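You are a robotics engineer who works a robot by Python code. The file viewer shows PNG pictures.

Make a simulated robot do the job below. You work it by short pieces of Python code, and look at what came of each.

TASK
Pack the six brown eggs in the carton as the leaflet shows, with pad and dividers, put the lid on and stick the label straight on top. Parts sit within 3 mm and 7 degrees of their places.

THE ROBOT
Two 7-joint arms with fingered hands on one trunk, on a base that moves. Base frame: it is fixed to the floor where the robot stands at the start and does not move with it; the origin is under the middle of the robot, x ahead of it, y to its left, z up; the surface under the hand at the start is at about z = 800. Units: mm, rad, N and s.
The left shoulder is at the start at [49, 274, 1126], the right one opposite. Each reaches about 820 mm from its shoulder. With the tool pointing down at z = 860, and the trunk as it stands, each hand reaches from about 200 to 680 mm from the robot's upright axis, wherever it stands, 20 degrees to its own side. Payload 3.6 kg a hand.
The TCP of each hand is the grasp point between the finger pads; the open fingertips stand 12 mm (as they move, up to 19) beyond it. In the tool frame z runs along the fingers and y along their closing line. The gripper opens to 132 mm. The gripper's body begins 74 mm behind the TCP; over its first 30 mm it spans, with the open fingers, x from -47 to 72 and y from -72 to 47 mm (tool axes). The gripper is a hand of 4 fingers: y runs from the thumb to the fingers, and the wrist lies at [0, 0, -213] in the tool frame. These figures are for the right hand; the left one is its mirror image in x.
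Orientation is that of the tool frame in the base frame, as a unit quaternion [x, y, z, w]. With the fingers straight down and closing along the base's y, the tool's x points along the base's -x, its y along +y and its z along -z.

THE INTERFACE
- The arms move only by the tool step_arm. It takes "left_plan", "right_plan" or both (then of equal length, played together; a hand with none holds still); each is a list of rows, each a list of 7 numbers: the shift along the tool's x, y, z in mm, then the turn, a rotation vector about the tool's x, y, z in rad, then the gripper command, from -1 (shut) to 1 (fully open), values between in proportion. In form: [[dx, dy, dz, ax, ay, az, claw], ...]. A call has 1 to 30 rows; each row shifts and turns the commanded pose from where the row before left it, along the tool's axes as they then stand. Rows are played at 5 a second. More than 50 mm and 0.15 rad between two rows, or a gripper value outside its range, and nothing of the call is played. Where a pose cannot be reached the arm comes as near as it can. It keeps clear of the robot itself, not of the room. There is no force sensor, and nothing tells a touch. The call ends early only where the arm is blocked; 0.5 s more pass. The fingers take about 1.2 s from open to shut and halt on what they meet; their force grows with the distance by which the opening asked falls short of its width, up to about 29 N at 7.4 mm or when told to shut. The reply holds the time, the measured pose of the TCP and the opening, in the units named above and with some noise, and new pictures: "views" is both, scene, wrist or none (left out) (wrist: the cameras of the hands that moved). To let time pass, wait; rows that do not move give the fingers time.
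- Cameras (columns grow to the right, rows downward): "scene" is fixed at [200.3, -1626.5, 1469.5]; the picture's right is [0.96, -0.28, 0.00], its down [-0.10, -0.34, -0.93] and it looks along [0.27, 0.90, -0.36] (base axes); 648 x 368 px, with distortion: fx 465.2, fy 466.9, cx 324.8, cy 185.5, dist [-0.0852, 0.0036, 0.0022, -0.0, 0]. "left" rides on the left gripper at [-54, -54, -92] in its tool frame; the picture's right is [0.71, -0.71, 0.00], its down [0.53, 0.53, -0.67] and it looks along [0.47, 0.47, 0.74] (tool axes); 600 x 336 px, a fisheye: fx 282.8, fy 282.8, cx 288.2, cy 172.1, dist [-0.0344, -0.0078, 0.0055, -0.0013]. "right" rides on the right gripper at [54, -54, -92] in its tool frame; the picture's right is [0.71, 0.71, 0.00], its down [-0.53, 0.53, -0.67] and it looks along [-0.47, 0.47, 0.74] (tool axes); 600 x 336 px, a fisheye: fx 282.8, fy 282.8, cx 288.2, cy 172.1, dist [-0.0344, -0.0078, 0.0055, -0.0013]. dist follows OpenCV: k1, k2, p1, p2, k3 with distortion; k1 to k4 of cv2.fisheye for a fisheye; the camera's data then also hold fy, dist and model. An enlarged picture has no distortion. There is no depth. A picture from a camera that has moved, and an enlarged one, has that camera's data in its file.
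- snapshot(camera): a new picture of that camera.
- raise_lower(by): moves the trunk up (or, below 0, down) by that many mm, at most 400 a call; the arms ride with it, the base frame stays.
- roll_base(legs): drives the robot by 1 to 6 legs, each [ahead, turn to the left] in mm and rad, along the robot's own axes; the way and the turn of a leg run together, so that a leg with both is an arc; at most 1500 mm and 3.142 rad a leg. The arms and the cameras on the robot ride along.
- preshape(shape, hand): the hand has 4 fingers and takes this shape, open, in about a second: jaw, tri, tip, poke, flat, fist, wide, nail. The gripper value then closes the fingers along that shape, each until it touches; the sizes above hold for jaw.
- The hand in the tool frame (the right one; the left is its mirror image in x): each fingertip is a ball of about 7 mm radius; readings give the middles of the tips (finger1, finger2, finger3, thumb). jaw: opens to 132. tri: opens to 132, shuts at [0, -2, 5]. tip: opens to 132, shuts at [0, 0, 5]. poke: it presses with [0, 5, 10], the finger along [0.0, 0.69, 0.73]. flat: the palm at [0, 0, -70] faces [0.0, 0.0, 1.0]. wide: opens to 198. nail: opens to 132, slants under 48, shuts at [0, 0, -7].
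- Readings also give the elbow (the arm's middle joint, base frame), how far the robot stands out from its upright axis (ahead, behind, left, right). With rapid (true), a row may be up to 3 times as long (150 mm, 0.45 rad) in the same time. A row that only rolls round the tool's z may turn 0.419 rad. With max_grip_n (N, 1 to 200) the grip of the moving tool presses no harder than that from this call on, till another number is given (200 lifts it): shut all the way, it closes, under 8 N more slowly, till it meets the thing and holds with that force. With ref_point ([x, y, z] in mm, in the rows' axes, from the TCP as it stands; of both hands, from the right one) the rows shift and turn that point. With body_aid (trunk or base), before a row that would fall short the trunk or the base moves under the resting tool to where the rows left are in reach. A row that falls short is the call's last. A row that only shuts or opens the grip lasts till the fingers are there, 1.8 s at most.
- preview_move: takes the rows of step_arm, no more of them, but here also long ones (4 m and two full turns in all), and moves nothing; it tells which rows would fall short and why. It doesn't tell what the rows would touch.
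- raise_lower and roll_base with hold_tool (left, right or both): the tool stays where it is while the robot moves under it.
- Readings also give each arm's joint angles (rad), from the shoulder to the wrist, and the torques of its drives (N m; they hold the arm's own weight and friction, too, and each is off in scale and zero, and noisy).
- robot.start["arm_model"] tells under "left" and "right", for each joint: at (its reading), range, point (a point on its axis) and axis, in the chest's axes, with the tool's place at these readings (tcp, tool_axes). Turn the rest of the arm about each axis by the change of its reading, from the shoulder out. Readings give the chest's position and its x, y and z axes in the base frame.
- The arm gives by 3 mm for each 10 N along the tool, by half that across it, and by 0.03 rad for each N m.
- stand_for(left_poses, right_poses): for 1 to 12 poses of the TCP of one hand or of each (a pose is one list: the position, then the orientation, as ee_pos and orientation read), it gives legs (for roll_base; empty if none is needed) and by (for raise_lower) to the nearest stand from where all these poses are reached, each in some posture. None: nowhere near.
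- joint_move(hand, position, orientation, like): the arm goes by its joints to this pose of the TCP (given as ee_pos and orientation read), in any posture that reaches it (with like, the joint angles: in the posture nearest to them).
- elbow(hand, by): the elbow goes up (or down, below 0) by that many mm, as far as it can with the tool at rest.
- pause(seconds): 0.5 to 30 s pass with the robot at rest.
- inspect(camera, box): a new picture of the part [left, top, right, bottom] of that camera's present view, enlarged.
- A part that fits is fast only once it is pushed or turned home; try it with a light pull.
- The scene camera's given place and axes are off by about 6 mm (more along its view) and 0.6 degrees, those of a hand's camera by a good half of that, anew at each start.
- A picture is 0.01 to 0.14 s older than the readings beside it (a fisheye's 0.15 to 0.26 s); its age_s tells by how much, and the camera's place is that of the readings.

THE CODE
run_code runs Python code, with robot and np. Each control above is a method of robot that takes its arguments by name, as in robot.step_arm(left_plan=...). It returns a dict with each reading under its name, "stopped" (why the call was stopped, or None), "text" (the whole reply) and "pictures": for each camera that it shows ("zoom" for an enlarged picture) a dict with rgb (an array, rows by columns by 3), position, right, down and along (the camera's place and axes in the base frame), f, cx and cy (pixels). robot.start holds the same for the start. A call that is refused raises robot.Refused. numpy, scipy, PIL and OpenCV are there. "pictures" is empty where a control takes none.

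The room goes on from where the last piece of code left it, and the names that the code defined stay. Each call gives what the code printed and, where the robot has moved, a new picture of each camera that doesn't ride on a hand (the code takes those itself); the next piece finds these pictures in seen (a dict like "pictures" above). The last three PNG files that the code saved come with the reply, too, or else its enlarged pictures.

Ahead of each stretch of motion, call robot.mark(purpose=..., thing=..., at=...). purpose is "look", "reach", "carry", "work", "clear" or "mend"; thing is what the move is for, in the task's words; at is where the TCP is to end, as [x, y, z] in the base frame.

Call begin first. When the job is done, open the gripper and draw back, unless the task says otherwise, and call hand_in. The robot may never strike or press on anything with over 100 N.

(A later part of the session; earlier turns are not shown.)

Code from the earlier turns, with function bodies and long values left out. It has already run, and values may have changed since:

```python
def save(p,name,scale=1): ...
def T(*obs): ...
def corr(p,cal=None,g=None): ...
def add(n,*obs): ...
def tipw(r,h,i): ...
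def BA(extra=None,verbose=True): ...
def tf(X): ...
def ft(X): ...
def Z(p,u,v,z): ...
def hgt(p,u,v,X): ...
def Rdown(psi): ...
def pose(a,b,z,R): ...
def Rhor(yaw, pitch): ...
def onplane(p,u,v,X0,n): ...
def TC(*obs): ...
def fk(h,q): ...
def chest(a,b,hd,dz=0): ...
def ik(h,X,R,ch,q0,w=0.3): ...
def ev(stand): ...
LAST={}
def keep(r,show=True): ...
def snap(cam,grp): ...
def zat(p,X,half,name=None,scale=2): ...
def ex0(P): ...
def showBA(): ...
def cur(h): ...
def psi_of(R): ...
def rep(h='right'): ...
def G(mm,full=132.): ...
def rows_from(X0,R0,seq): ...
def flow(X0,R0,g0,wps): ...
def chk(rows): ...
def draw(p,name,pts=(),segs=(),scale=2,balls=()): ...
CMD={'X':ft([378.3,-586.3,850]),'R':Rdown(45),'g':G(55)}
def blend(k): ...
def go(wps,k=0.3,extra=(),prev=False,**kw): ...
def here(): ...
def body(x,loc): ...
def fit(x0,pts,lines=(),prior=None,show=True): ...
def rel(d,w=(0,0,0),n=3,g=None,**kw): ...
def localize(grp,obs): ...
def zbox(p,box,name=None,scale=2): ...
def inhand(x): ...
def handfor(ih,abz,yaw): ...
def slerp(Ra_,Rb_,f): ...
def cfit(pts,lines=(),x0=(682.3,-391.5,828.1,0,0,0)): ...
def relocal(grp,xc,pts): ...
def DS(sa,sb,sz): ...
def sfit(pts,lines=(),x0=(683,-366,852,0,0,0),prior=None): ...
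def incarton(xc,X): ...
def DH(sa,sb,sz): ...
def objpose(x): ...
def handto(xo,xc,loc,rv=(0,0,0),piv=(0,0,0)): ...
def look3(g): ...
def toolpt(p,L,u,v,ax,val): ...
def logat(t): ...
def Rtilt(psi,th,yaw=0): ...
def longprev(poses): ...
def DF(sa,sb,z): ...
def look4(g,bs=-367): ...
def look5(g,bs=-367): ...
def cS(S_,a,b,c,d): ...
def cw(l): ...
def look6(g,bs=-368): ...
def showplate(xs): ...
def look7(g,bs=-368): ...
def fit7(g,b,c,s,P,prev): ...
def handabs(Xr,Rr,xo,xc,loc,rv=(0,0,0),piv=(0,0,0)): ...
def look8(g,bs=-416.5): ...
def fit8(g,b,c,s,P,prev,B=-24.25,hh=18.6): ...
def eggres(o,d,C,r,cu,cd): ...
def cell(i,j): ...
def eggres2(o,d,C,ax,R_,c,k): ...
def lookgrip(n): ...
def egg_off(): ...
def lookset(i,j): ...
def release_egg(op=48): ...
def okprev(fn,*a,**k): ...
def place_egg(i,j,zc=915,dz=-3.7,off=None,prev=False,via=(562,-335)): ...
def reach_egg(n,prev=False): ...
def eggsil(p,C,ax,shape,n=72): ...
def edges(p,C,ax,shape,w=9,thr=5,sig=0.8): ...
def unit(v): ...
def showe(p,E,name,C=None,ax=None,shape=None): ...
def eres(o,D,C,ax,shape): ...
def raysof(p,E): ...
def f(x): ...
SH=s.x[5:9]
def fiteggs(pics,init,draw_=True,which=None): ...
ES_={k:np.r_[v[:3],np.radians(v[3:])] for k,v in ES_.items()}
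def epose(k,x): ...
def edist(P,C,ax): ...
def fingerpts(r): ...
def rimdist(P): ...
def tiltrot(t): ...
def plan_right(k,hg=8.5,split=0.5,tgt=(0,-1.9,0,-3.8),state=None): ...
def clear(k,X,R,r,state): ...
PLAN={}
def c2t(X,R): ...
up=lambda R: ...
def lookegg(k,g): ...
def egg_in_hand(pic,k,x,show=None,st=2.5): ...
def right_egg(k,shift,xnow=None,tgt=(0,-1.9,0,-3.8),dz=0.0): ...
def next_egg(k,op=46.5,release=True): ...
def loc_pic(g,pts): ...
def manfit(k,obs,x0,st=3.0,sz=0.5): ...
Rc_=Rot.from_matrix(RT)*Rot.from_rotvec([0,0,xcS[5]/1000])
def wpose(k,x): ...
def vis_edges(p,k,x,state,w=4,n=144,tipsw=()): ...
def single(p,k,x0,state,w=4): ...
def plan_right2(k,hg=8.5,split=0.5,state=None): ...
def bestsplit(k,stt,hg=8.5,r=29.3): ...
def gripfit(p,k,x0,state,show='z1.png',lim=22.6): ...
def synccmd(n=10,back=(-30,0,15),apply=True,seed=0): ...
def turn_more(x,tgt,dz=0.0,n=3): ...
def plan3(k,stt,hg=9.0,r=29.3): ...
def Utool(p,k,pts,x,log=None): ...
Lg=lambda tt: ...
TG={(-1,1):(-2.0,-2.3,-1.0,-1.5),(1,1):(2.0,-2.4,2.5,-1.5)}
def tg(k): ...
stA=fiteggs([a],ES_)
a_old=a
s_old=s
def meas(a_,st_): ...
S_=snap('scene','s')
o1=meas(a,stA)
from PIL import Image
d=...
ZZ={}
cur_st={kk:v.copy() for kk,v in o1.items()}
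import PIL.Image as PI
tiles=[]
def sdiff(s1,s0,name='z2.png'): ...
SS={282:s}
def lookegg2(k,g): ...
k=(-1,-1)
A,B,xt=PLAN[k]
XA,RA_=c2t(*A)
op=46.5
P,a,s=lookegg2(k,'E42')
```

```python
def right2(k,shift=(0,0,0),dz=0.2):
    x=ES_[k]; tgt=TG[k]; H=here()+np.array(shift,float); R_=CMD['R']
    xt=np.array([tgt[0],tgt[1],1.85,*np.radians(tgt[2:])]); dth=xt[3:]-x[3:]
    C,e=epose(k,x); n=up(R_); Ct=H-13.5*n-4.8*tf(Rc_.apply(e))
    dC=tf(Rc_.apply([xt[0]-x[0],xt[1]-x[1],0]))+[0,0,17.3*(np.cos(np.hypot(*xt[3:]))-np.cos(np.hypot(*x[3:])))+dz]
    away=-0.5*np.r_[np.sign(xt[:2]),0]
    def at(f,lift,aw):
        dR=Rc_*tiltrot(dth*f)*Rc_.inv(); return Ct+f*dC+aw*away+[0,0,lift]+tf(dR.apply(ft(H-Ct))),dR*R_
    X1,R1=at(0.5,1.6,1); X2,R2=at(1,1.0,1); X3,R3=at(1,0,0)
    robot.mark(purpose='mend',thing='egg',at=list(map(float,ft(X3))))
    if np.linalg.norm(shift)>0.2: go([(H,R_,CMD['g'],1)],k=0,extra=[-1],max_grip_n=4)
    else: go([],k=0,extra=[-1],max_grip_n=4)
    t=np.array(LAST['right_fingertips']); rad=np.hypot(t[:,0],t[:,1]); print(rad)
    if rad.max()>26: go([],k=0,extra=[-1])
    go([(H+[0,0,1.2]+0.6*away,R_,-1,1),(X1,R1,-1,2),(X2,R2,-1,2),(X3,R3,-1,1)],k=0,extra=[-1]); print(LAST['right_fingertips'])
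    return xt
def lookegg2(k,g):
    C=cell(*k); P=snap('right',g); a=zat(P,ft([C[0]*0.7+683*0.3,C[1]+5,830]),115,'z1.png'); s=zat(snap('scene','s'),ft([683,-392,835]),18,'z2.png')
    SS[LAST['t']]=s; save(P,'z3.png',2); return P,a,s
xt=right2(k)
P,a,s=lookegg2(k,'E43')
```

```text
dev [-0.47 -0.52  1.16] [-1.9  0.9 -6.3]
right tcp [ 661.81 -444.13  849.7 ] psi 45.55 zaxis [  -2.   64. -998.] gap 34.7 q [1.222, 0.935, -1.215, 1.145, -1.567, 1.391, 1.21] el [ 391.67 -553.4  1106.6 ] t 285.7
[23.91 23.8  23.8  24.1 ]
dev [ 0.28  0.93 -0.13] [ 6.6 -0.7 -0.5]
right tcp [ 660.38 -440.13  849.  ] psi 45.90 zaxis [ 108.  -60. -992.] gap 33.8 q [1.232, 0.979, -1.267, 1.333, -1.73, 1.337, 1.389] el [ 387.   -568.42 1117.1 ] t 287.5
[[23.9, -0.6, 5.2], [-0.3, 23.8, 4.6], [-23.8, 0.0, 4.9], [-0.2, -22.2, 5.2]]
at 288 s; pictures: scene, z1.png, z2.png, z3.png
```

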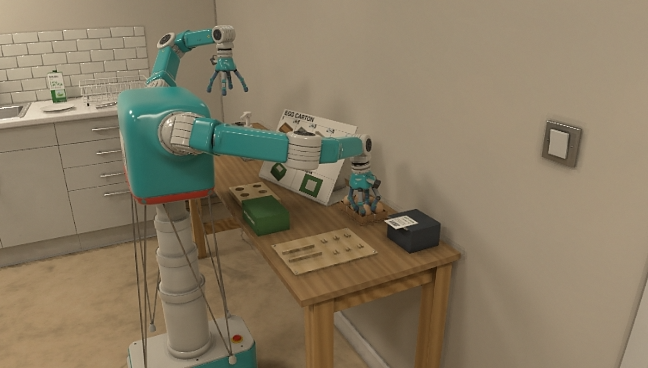

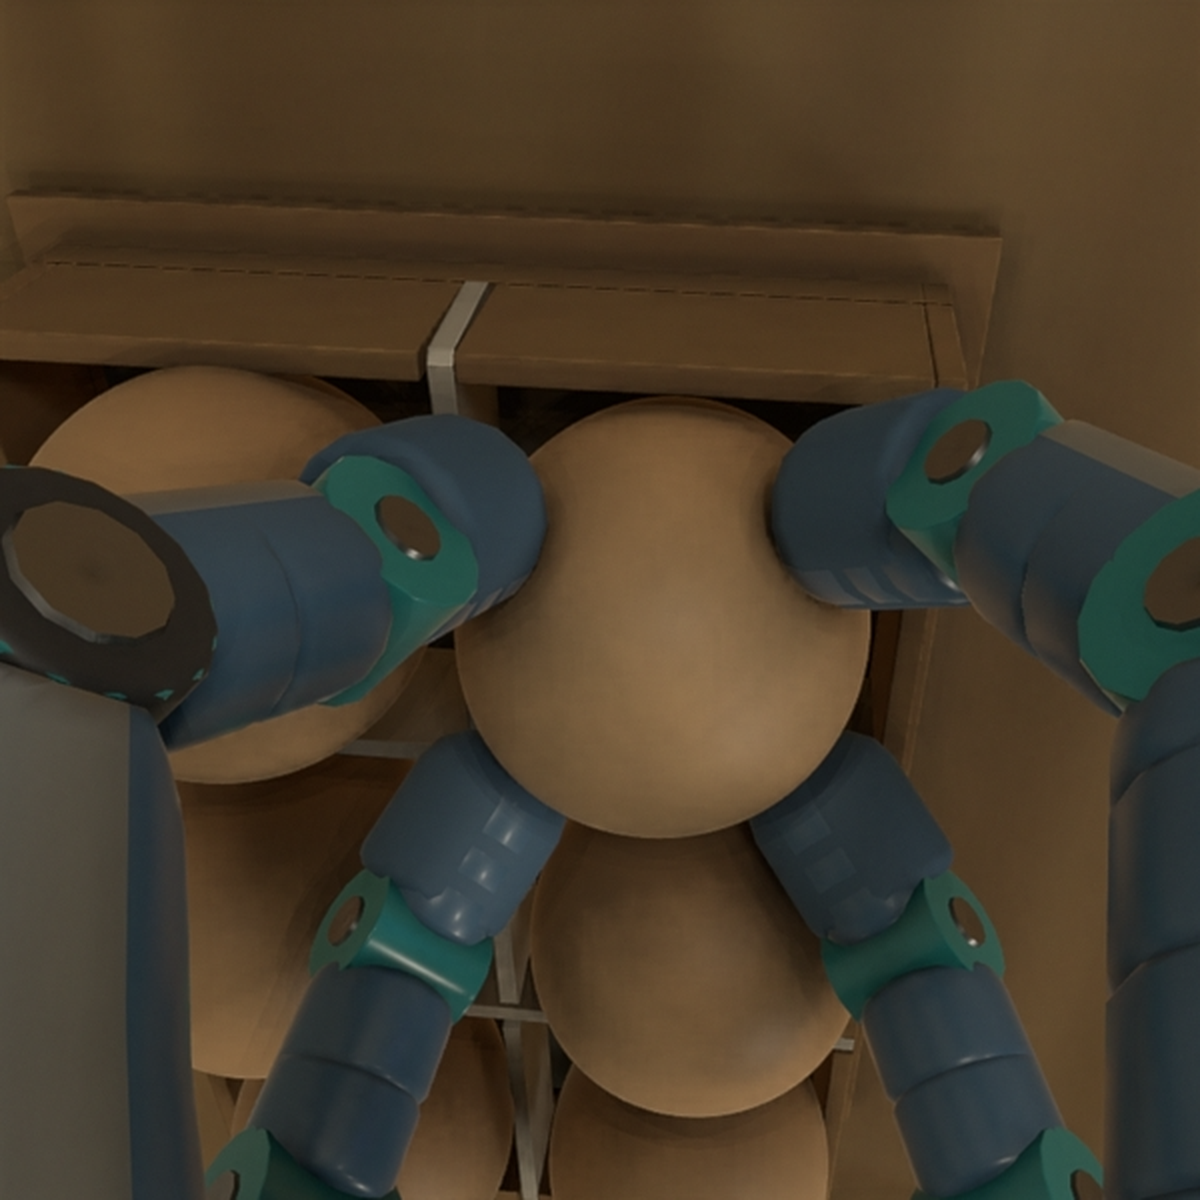

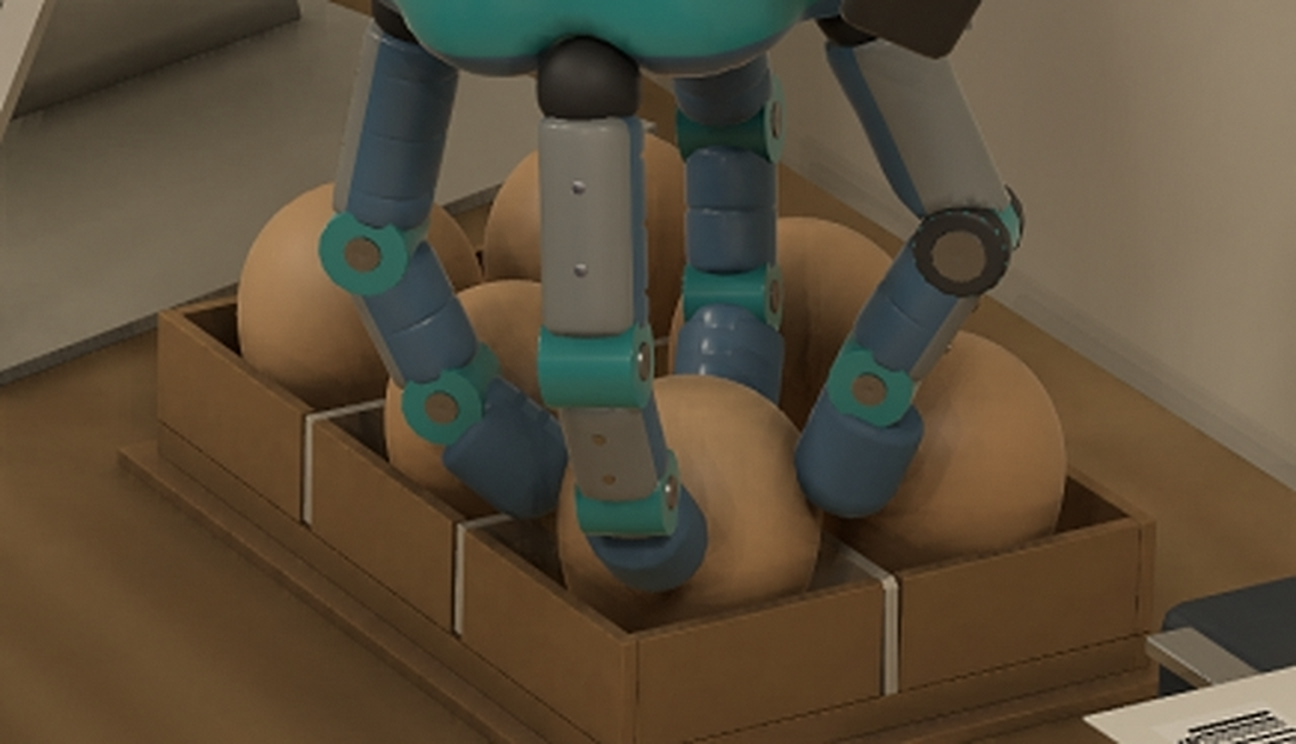

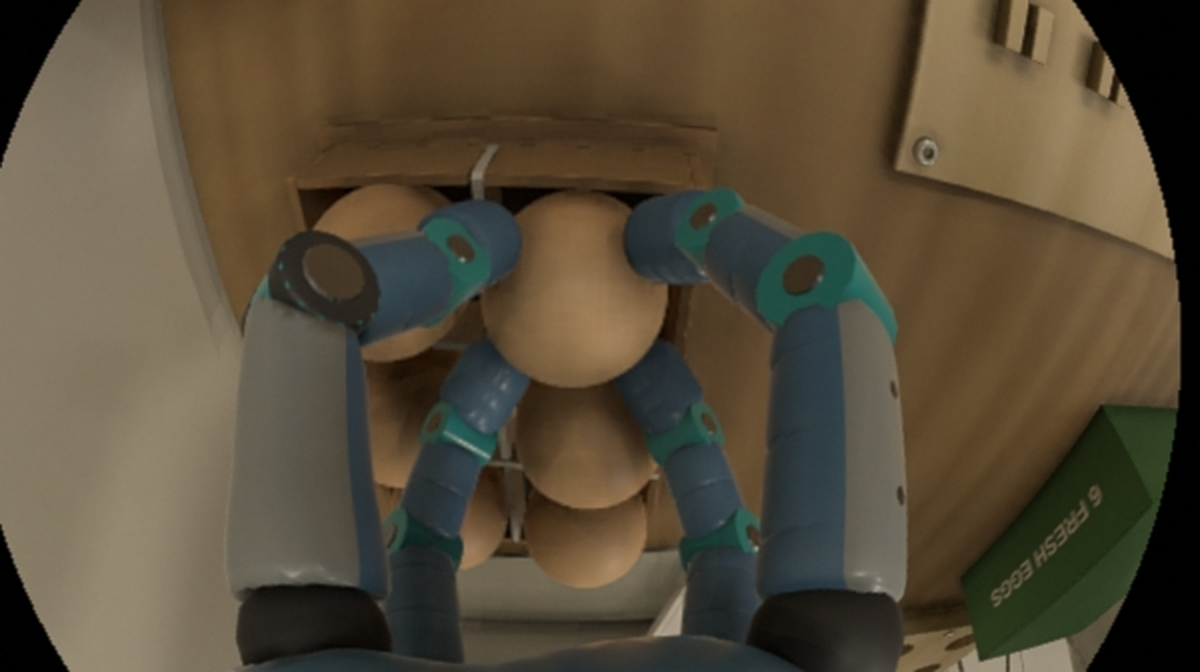

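```python
loc_pic('E43',[(a,441,349,(0,-74.35,0)),(a,511,1013,(0,24.25,0)),(a,853,1045,(-50.15,24.25,0)),(P,288,177,(50.15,-74.35,0))])
x=gripfit(a,k,xt,ES_,lim=22.6)
x2=gripfit(a,k,np.r_[xt[:3],np.radians([4,-4])],ES_,lim=22.6,show=None)
```

```text
loc [ 0.42 -0.05 -0.22 -1.02 -0.87  1.18] [-1.2  0.4  0.1 -0.6  3.  -1.  -0.4  1.2]
(-1, -1) off [ 1.82 -1.02  1.8 ] tilt [ 1.4 -4. ] sd [0.8 0.9] n 40
(-1, -1) off [ 1.85 -1.06  1.81] tilt [ 1.2 -3.8] sd [0.7 0.8] n 41
at 288 s; pictures: z1.png
```

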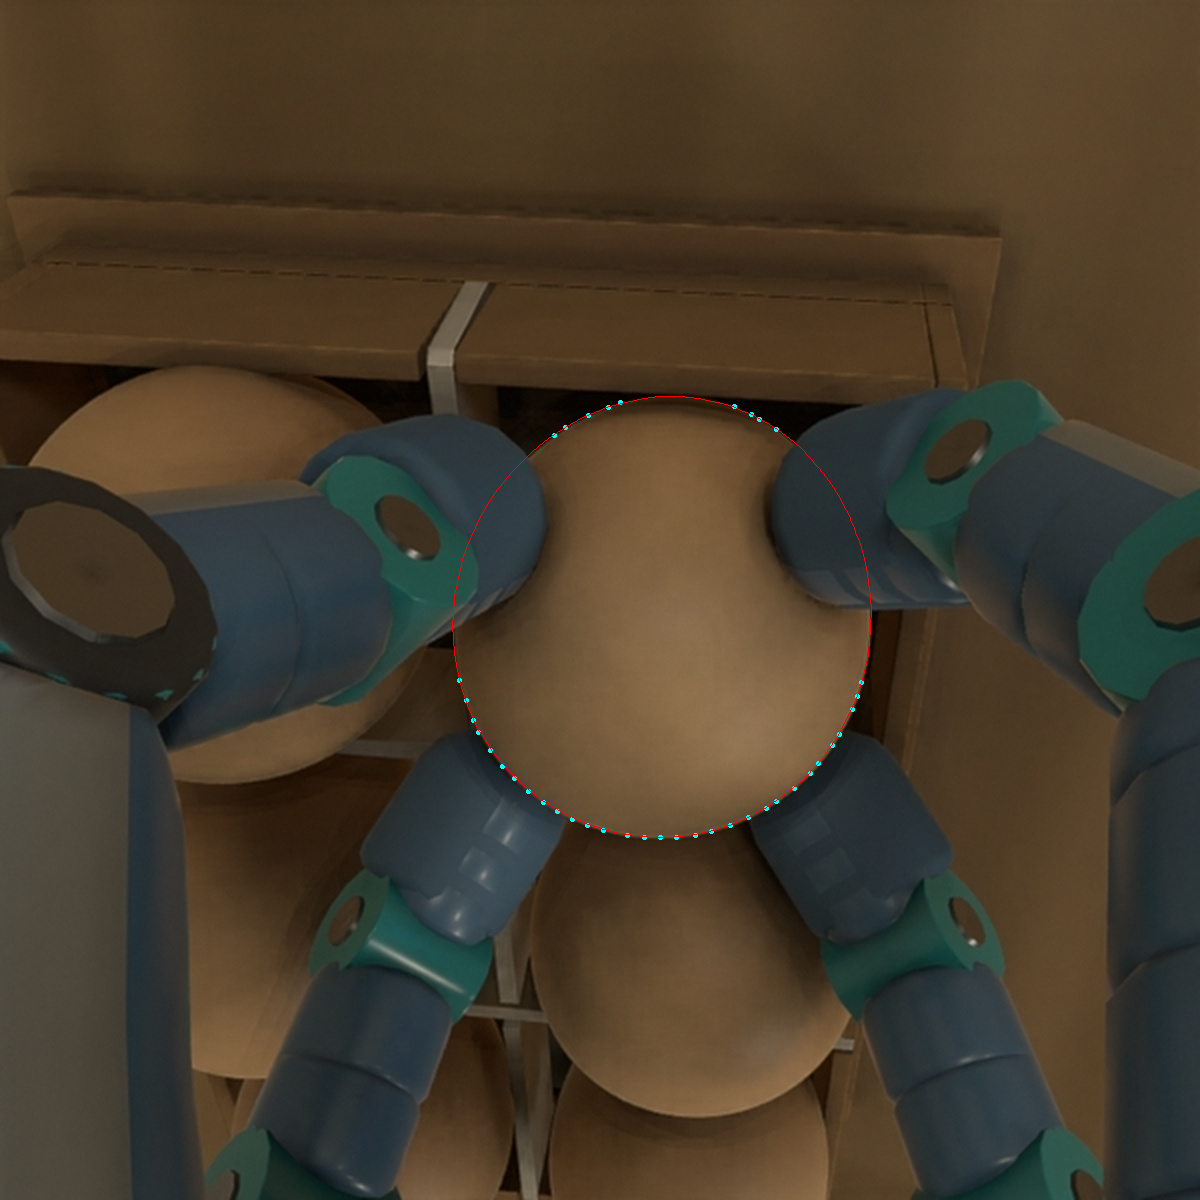

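```python
def trim(x,tgt,dz=0.0):
    H=here(); R_=CMD['R']; xt=np.array([tgt[0],tgt[1],1.85,*np.radians(tgt[2:])]); dth=xt[3:]-x[3:]; e=unit([x[3],x[4],1])
    Ct=H-13.5*up(R_)-4.8*tf(Rc_.apply(e)); dR=Rc_*tiltrot(dth)*Rc_.inv(); X1=Ct+tf(Rc_.apply([xt[0]-x[0],xt[1]-x[1],dz]))+tf(dR.apply(ft(H-Ct)))
    robot.mark(purpose='mend',thing='egg',at=list(map(float,ft(X1))))
    go([(X1+[0,0,0.7],dR*R_,-1,2),(X1,dR*R_,-1,1)],k=0,extra=[-1]); return xt
xt=trim(x,(1.9,-1.9,1.9,-1.6))
P,a,s=lookegg2(k,'E44')
```

```text
dev [-0.12  1.18 -0.1 ] [ 6.3 -2.6 -0.1]
right tcp [ 660.2  -439.99  849.  ] psi 46.17 zaxis [ 102. -101. -990.] gap 33.8 q [1.246, 0.963, -1.286, 1.333, -1.758, 1.361, 1.41] el [ 390.63 -557.58 1116.8 ] t 288.5
at 289 s; pictures: scene, z1.png, z2.png, z3.png
```

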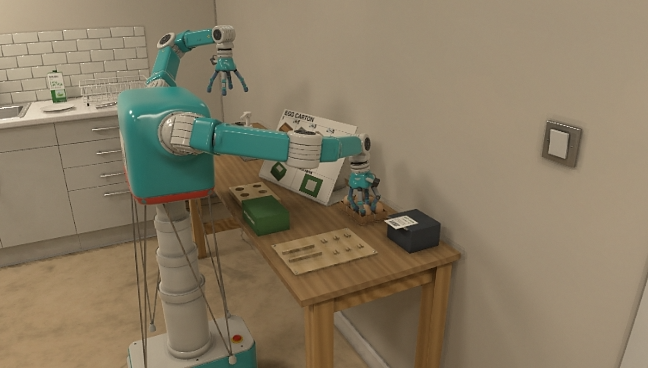

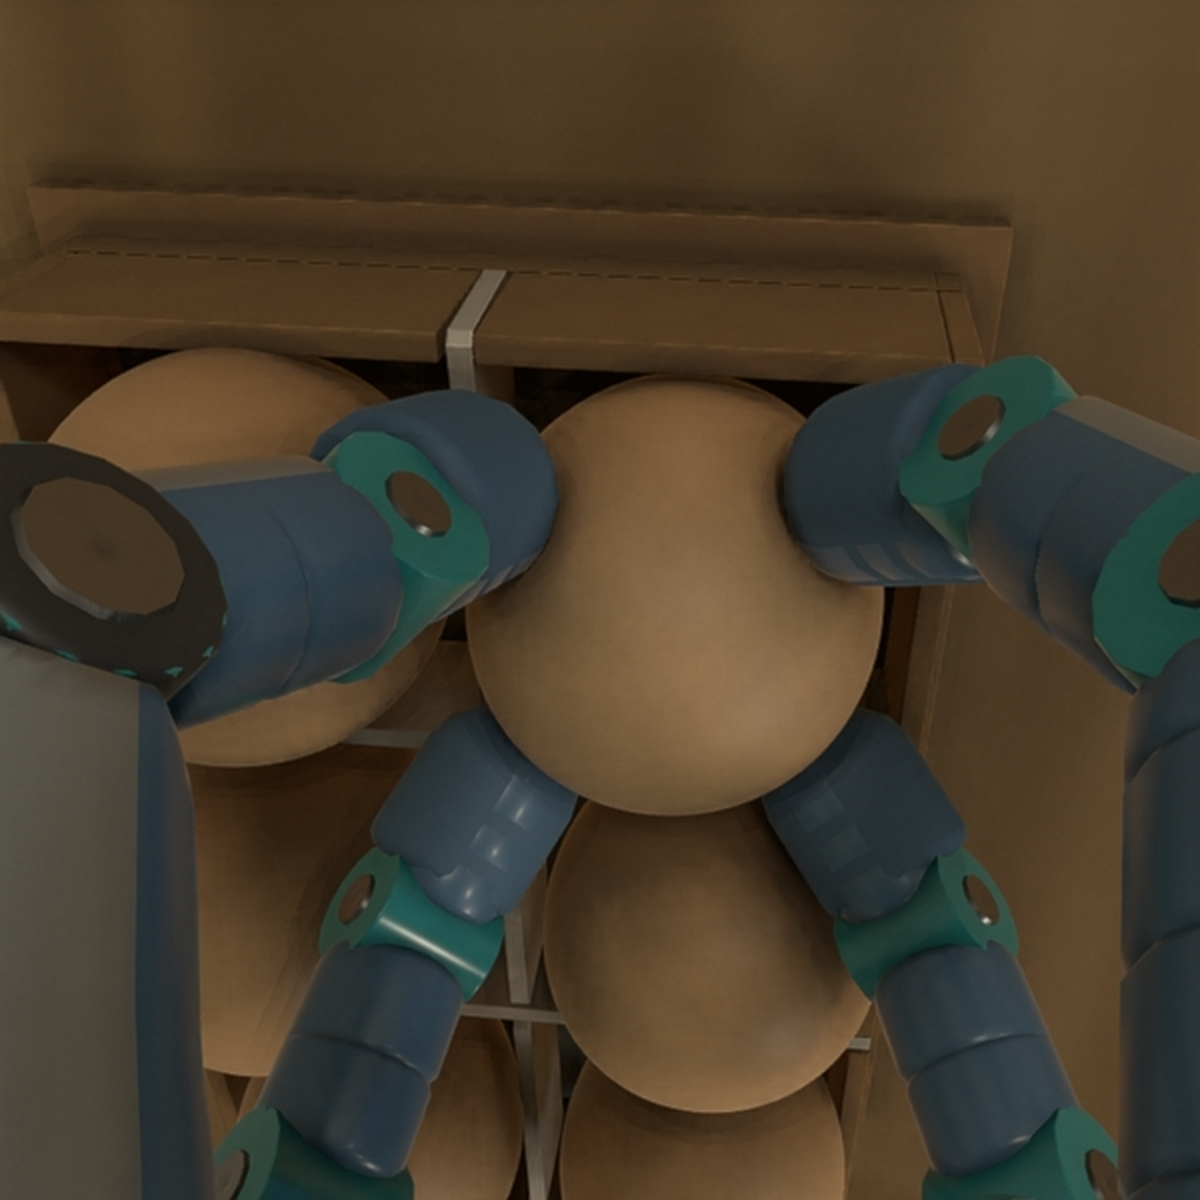

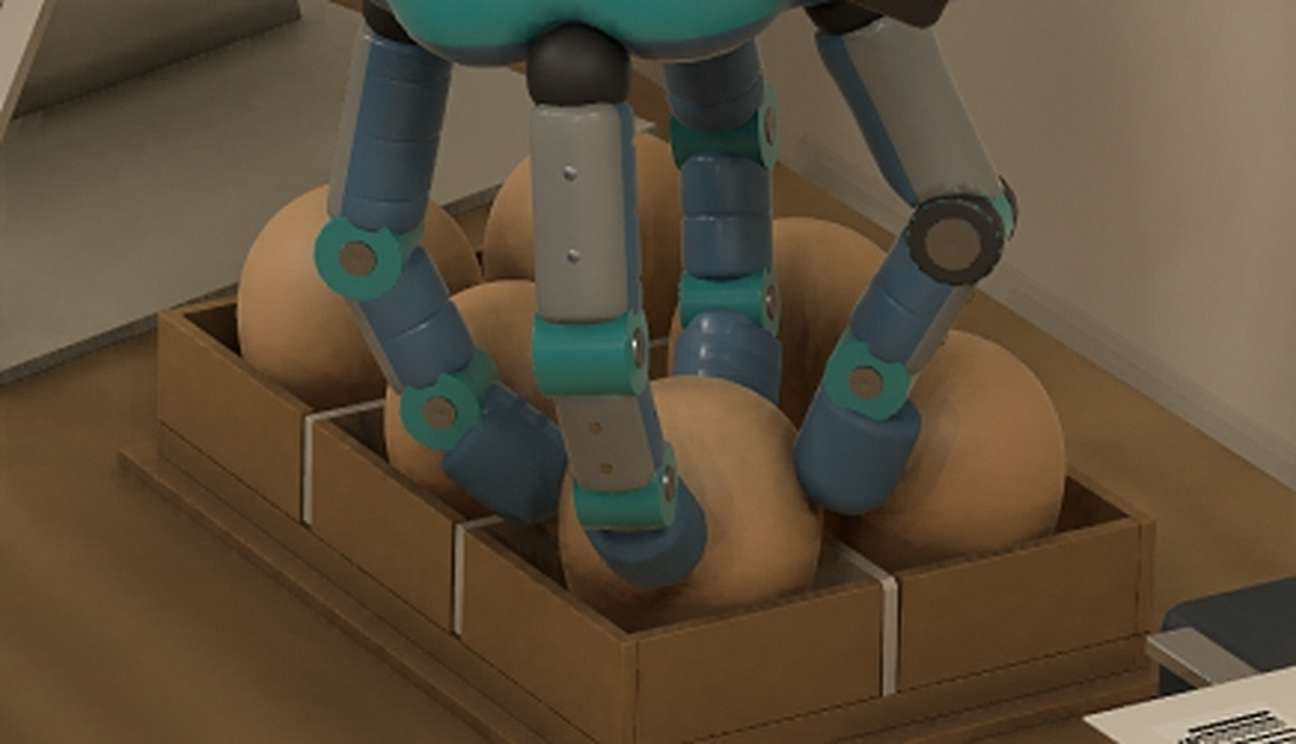

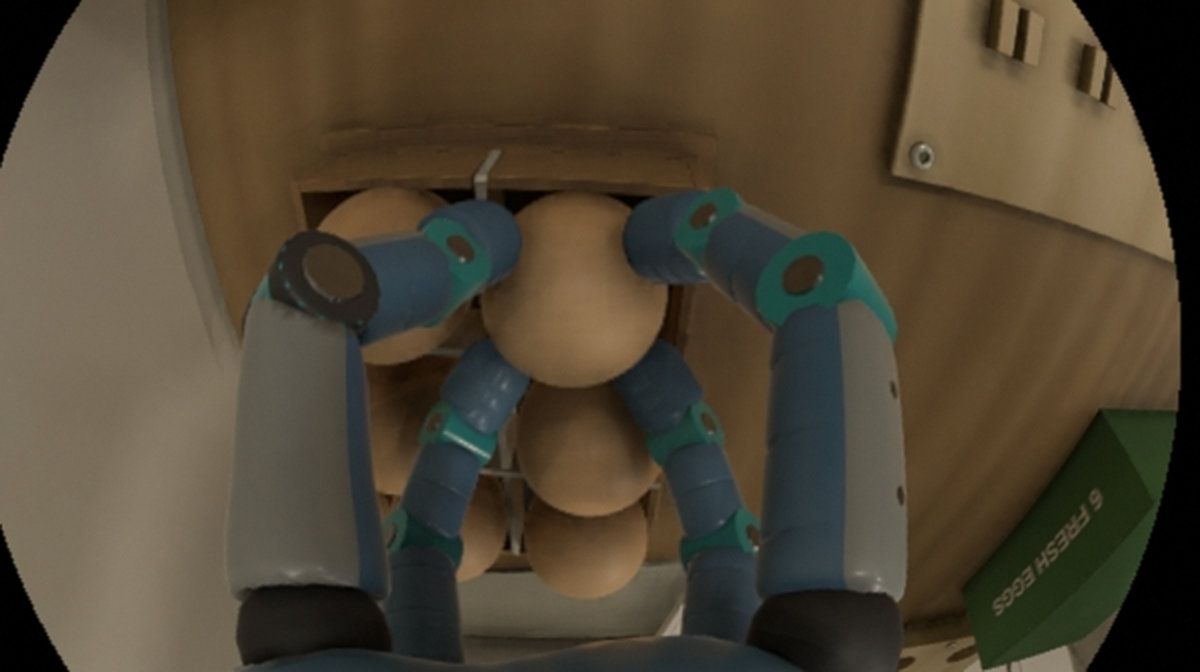

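```python
loc_pic('E44',[(a,458,333,(0,-74.35,0)),(a,522,1014,(0,24.25,0)),(a,869,1044,(-50.15,24.25,0)),(P,292,182,(50.15,-74.35,0))])
x=gripfit(a,k,xt,ES_,lim=22.8)
x2=gripfit(a,k,np.r_[xt[:3],np.radians([4,-4])],ES_,lim=22.4,show=None)
```

```text
loc [ 1.22  0.63  0.11  0.01 -0.89  0.51] [-1.   0.8 -0.4 -0.6  2.2 -0.4 -0.2  0.5]
(-1, -1) off [ 1.99 -2.34  2.23] tilt [ 1.9 -1.7] sd [0.6 0.9] n 39
(-1, -1) off [ 1.98 -2.34  2.25] tilt [ 1.9 -1.9] sd [0.7 0.9] n 39
at 289 s; pictures: z1.png
```

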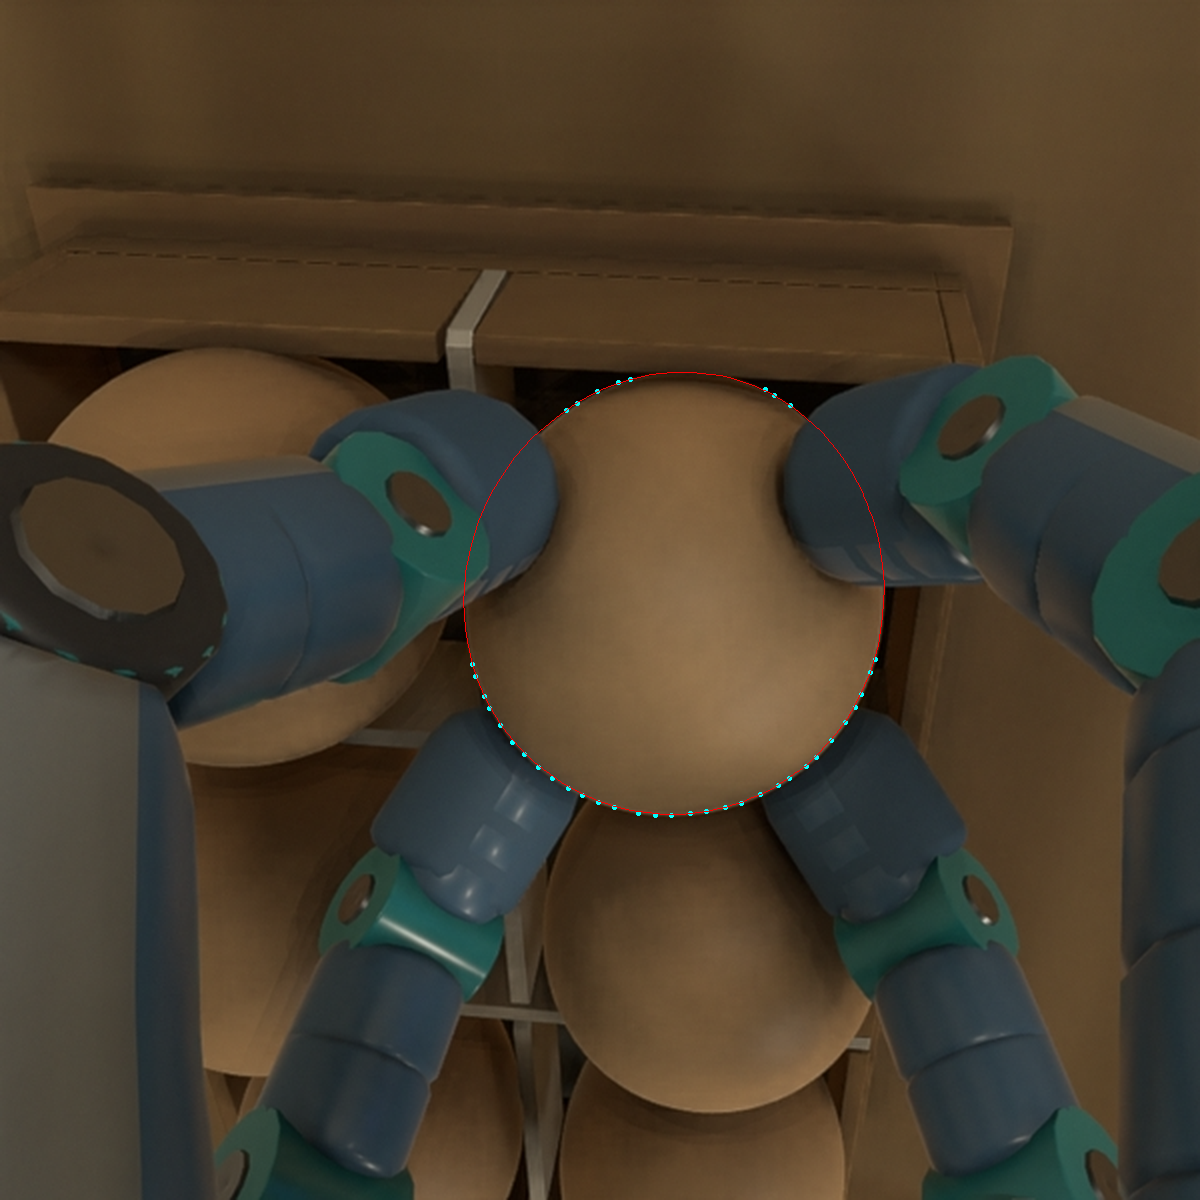

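```python
def next2(k,op=46.5):
    robot.mark(purpose='clear',thing='egg',at=list(map(float,CMD['X'])))
    go([],k=0,extra=[G(45)]); t=np.array(LAST['right_fingertips']); rad=np.hypot(t[:,0],t[:,1]); print('radii',rad)
    if rad.min()<27: return False
    A,B,xt=PLAN[k]; XA,RA_=c2t(*A); H=here(); R_=CMD['R']
    robot.mark(purpose='mend',thing='egg',at=list(map(float,ft(XA))))
    P1=H+24*up(R_); P3=XA+24*up(RA_); P2=(P1+P3)/2; P2[2]=879
    go([(P1,R_,G(op),3),(P2,slerp(R_,RA_,0.5),G(op),2),(P3,RA_,G(op),2),(XA,RA_,G(op),4)],k=0.3,extra=[G(op)]*2); print(LAST['right_fingertips']); return True
ES_[k]=np.r_[2.3,-2.35,1.8,np.radians([2.8,-2.3])]
k=(1,-1); TG[k]=(-2.0,-2.0,-1.8,-0.6); plan3(k,ES_)
print(next2(k)); P,a,s=lookegg2(k,'E45')
```

```text
(1, -1) clear 2.9 (0, np.float64(0.4), np.float64(0.75)) [[ 3.2  3.   5.6 39.4  3.3  3.7  3.7 39.8]
 [ 5.5  9.7 10.7  5.9  9.1  7.7  7.6  8.5]]
dev [0.02 0.85 0.2 ] [ 6.3 -2.6 -0.1]
right tcp [ 660.35 -440.32  849.3 ] psi 46.17 zaxis [ 102. -101. -990.] gap 43.3 q [1.244, 0.963, -1.288, 1.332, -1.758, 1.36, 1.41] el [ 391.28 -560.84 1116.6 ] t 290.5
radii [28.7 29.3 28.6 29.1]
dev [ 0.11  0.93 -0.97] [ 0.9 -0.8 -1.8]
right tcp [ 705.89 -442.32  847.4 ] psi 45.94 zaxis [   9.  102. -995.] gap 45.4 q [1.276, 0.766, -1.197, 0.78, -1.545, 1.401, 1.007] el [ 418.48 -507.64 1104.6 ] t 293.2
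[[29.8, 0.1, 4.2], [0.2, 29.3, 5.1], [-30.1, 0.3, 6.5], [-0.3, -30.1, 6.1]]
True
at 293 s; pictures: scene, z1.png, z2.png, z3.png
```

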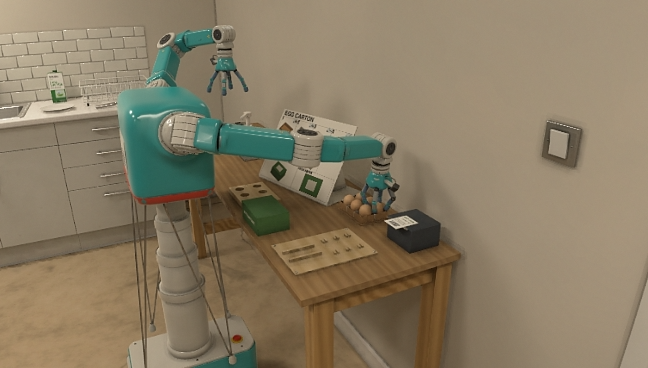

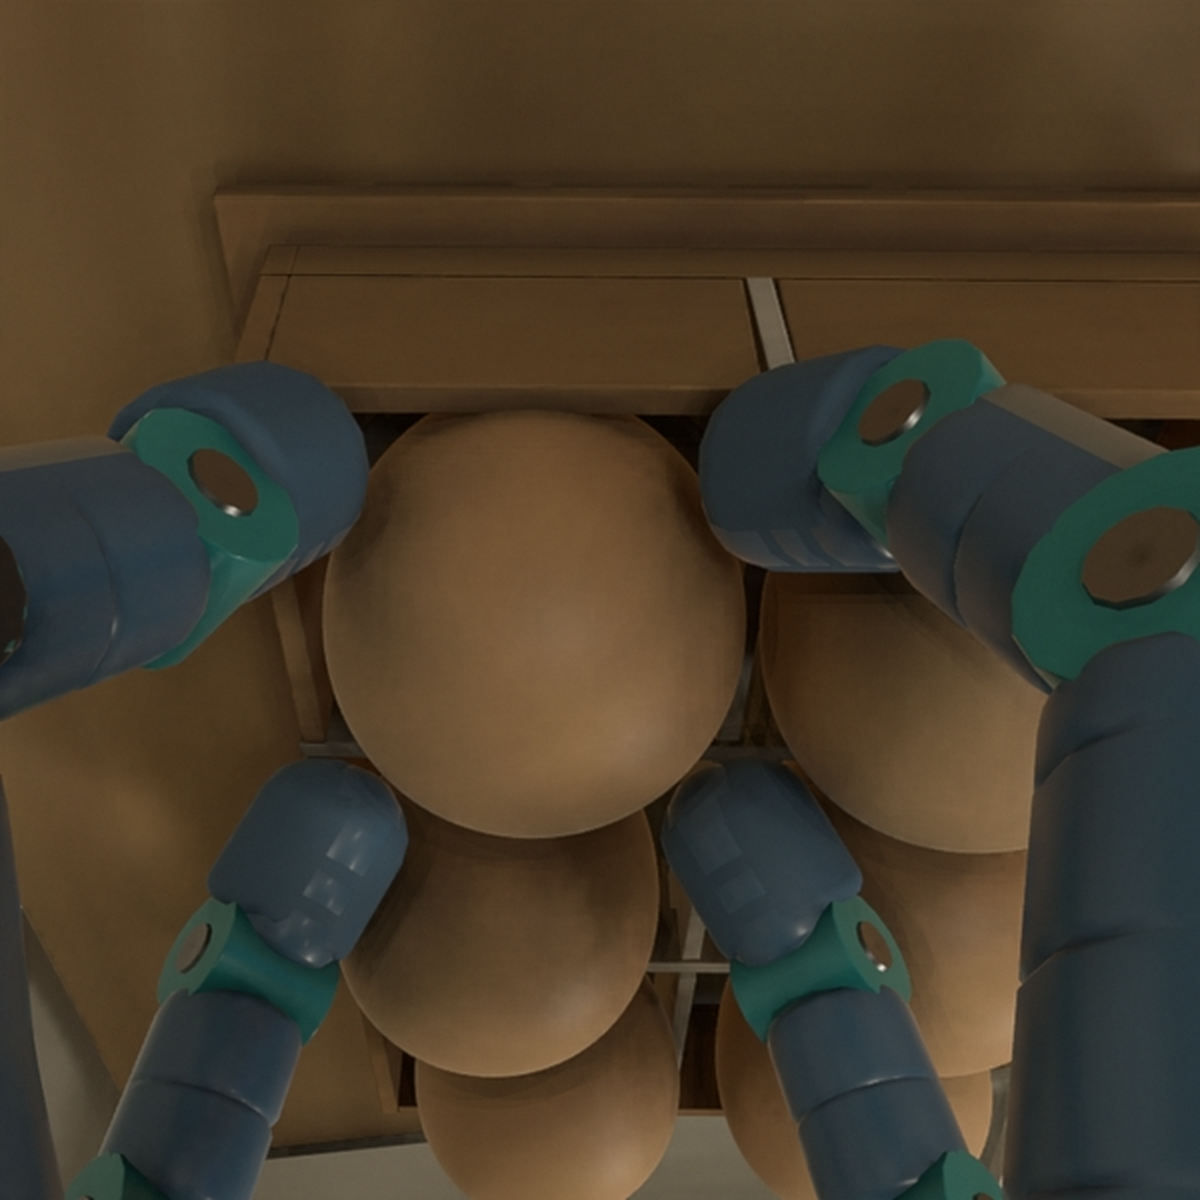

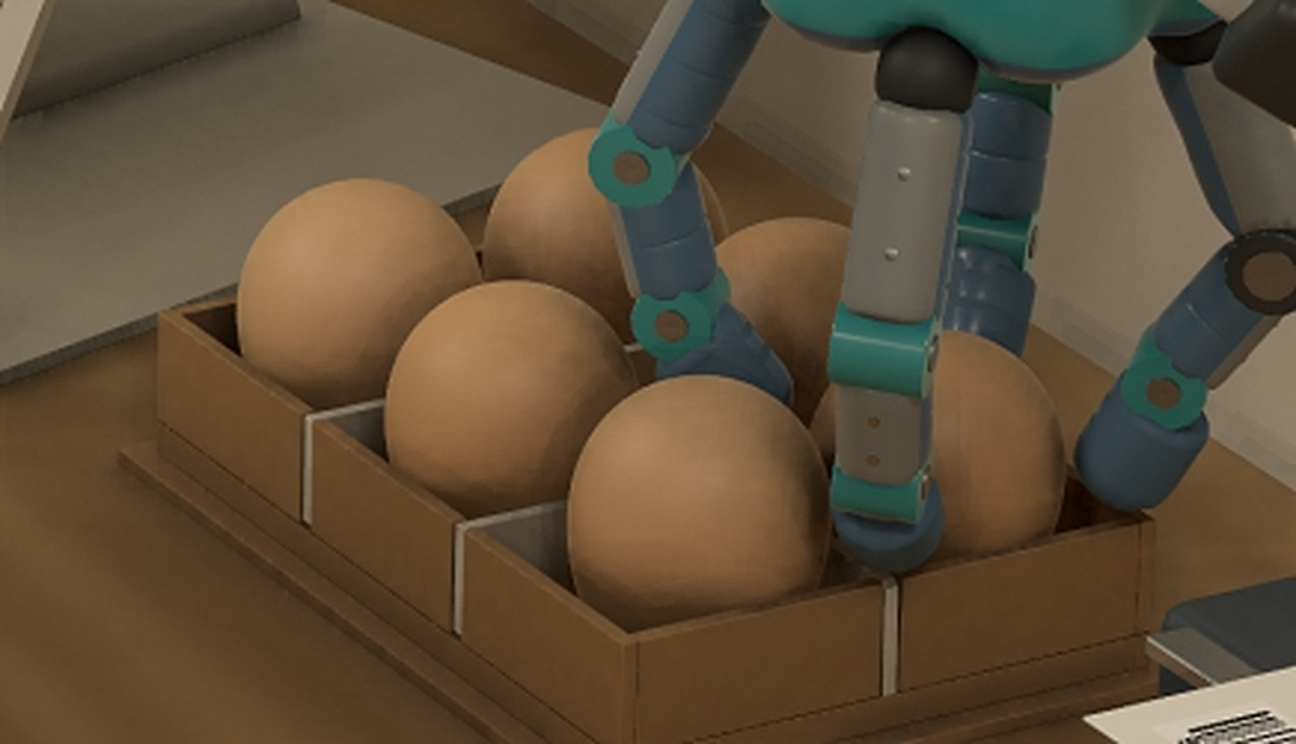

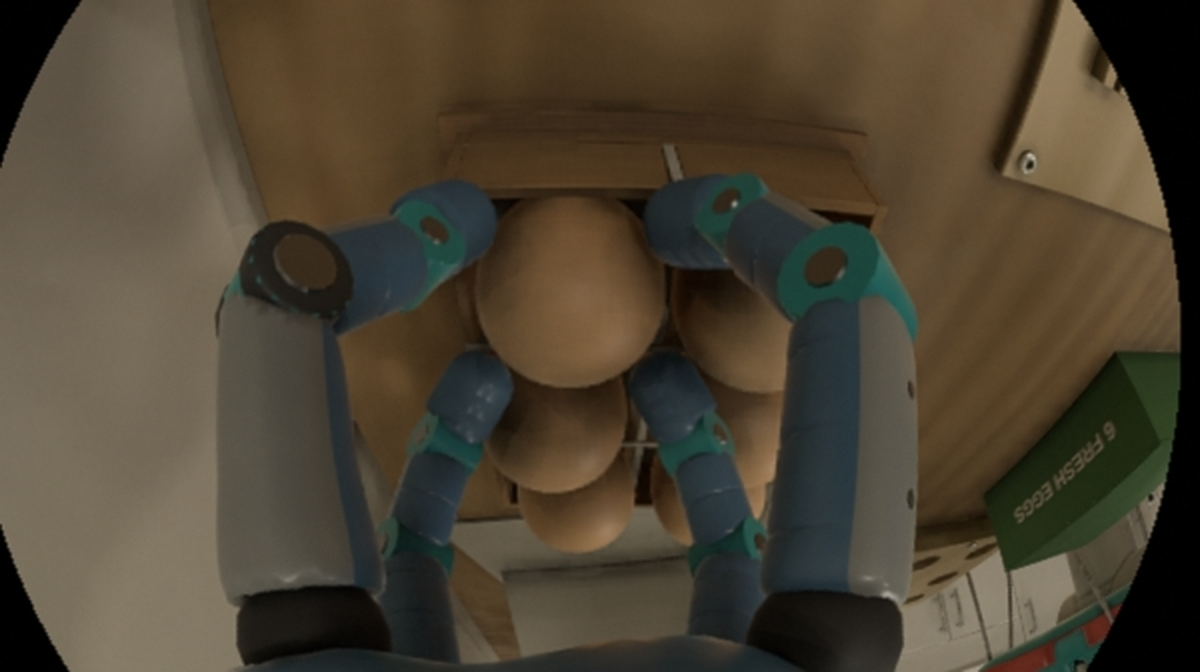

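```python
def tops(s_):
    im=s_['rgb'].astype(float); out={}
    for kk,(u0,v0,hw) in {(-1,1):(365,179,35),(-1,0):(515,280,20),(-1,-1):(700,378,40),(1,1):(590,127,12),(1,0):(800,218,25),(1,-1):(960,332,15)}.items():
        vs=[]
        for u in range(int((u0-hw)/2),int((u0+hw)/2)):
            v=int(v0/2); col=im[v-5:v+8,u]; g=np.linalg.norm(np.diff(col,axis=0),axis=1); i=int(np.clip(g.argmax(),1,len(g)-2)); w=g[i-1:i+2]**2
            vs.append(v-5+0.5+(w@np.arange(i-1,i+2))/w.sum())
        out[kk]=round(float(np.mean(vs)),2)
    return out
print('old',tops(s_old))
for t_ in SS: print(t_,tops(SS[t_]))
r_=single(s,(-1,-1),ES_[(-1,-1)],ES_); print(r_[0][:3].round(2),np.degrees(r_[0][3:5]).round(1),r_[1].round(2),np.round(r_[3:7],1))
```

```text
old {(-1, 1): 89.52, (-1, 0): 139.69, (-1, -1): 190.69, (1, 1): 61.41, (1, 0): 108.39, (1, -1): 165.08}
282 {(-1, 1): 89.52, (-1, 0): 139.69, (-1, -1): 190.68, (1, 1): 60.44, (1, 0): 108.39, (1, -1): 165.06}
284.6 {(-1, 1): 89.08, (-1, 0): 139.68, (-1, -1): 189.96, (1, 1): 63.66, (1, 0): 106.95, (1, -1): 165.31}
287.5 {(-1, 1): 91.39, (-1, 0): 139.72, (-1, -1): 187.76, (1, 1): 59.52, (1, 0): 108.29, (1, -1): 167.03}
288.5 {(-1, 1): 90.1, (-1, 0): 139.84, (-1, -1): 188.14, (1, 1): 59.93, (1, 0): 108.61, (1, -1): 165.95}
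293.2 {(-1, 1): 89.82, (-1, 0): 139.96, (-1, -1): 187.95, (1, 1): 65.4, (1, 0): 108.56, (1, -1): 164.82}
[ 2.29 -2.62  1.58] [ 0.7 -4.8] [ 0.84 -0.54] [ 3.2  0.4 -3.7  3.1]
at 293 s; pictures: none, as the robot has not moved
```

```python
ES_[k]=np.r_[-2.3,-1.85,1.55,np.radians([-3.5,-9.1])]
TG[k]=(-2.1,-2.2,-1.7,-0.3)
xt=right2(k,shift=(0.3,0.2,0.4))
P,a,s=lookegg2(k,'E46')
```

```text
dev [ 0.06  0.3  -0.68] [-1.3 -1.1 -1.3]
right tcp [ 706.17 -442.47  847.8 ] psi 45.94 zaxis [  10.  100. -995.] gap 35.6 q [1.278, 0.768, -1.197, 0.78, -1.545, 1.401, 1.007] el [ 418.48 -507.64 1104.6 ] t 294.3
[25.4 24.  23.7 24.9]
dev [-0.15  0.28 -0.44] [ 1.2 -3.6  1.4]
right tcp [ 706.7  -440.03  848.6 ] psi 45.93 zaxis [ -17.  -52. -999.] gap 36.3 q [1.33, 0.707, -1.278, 0.756, -1.632, 1.449, 1.077] el [ 427.23 -485.52 1109.9 ] t 295.9
[[25.4, -0.1, 5.6], [0.2, 24.0, 4.6], [-23.7, 0.3, 5.1], [0.1, -24.9, 5.1]]
at 296 s; pictures: scene, z1.png, z2.png, z3.png
```

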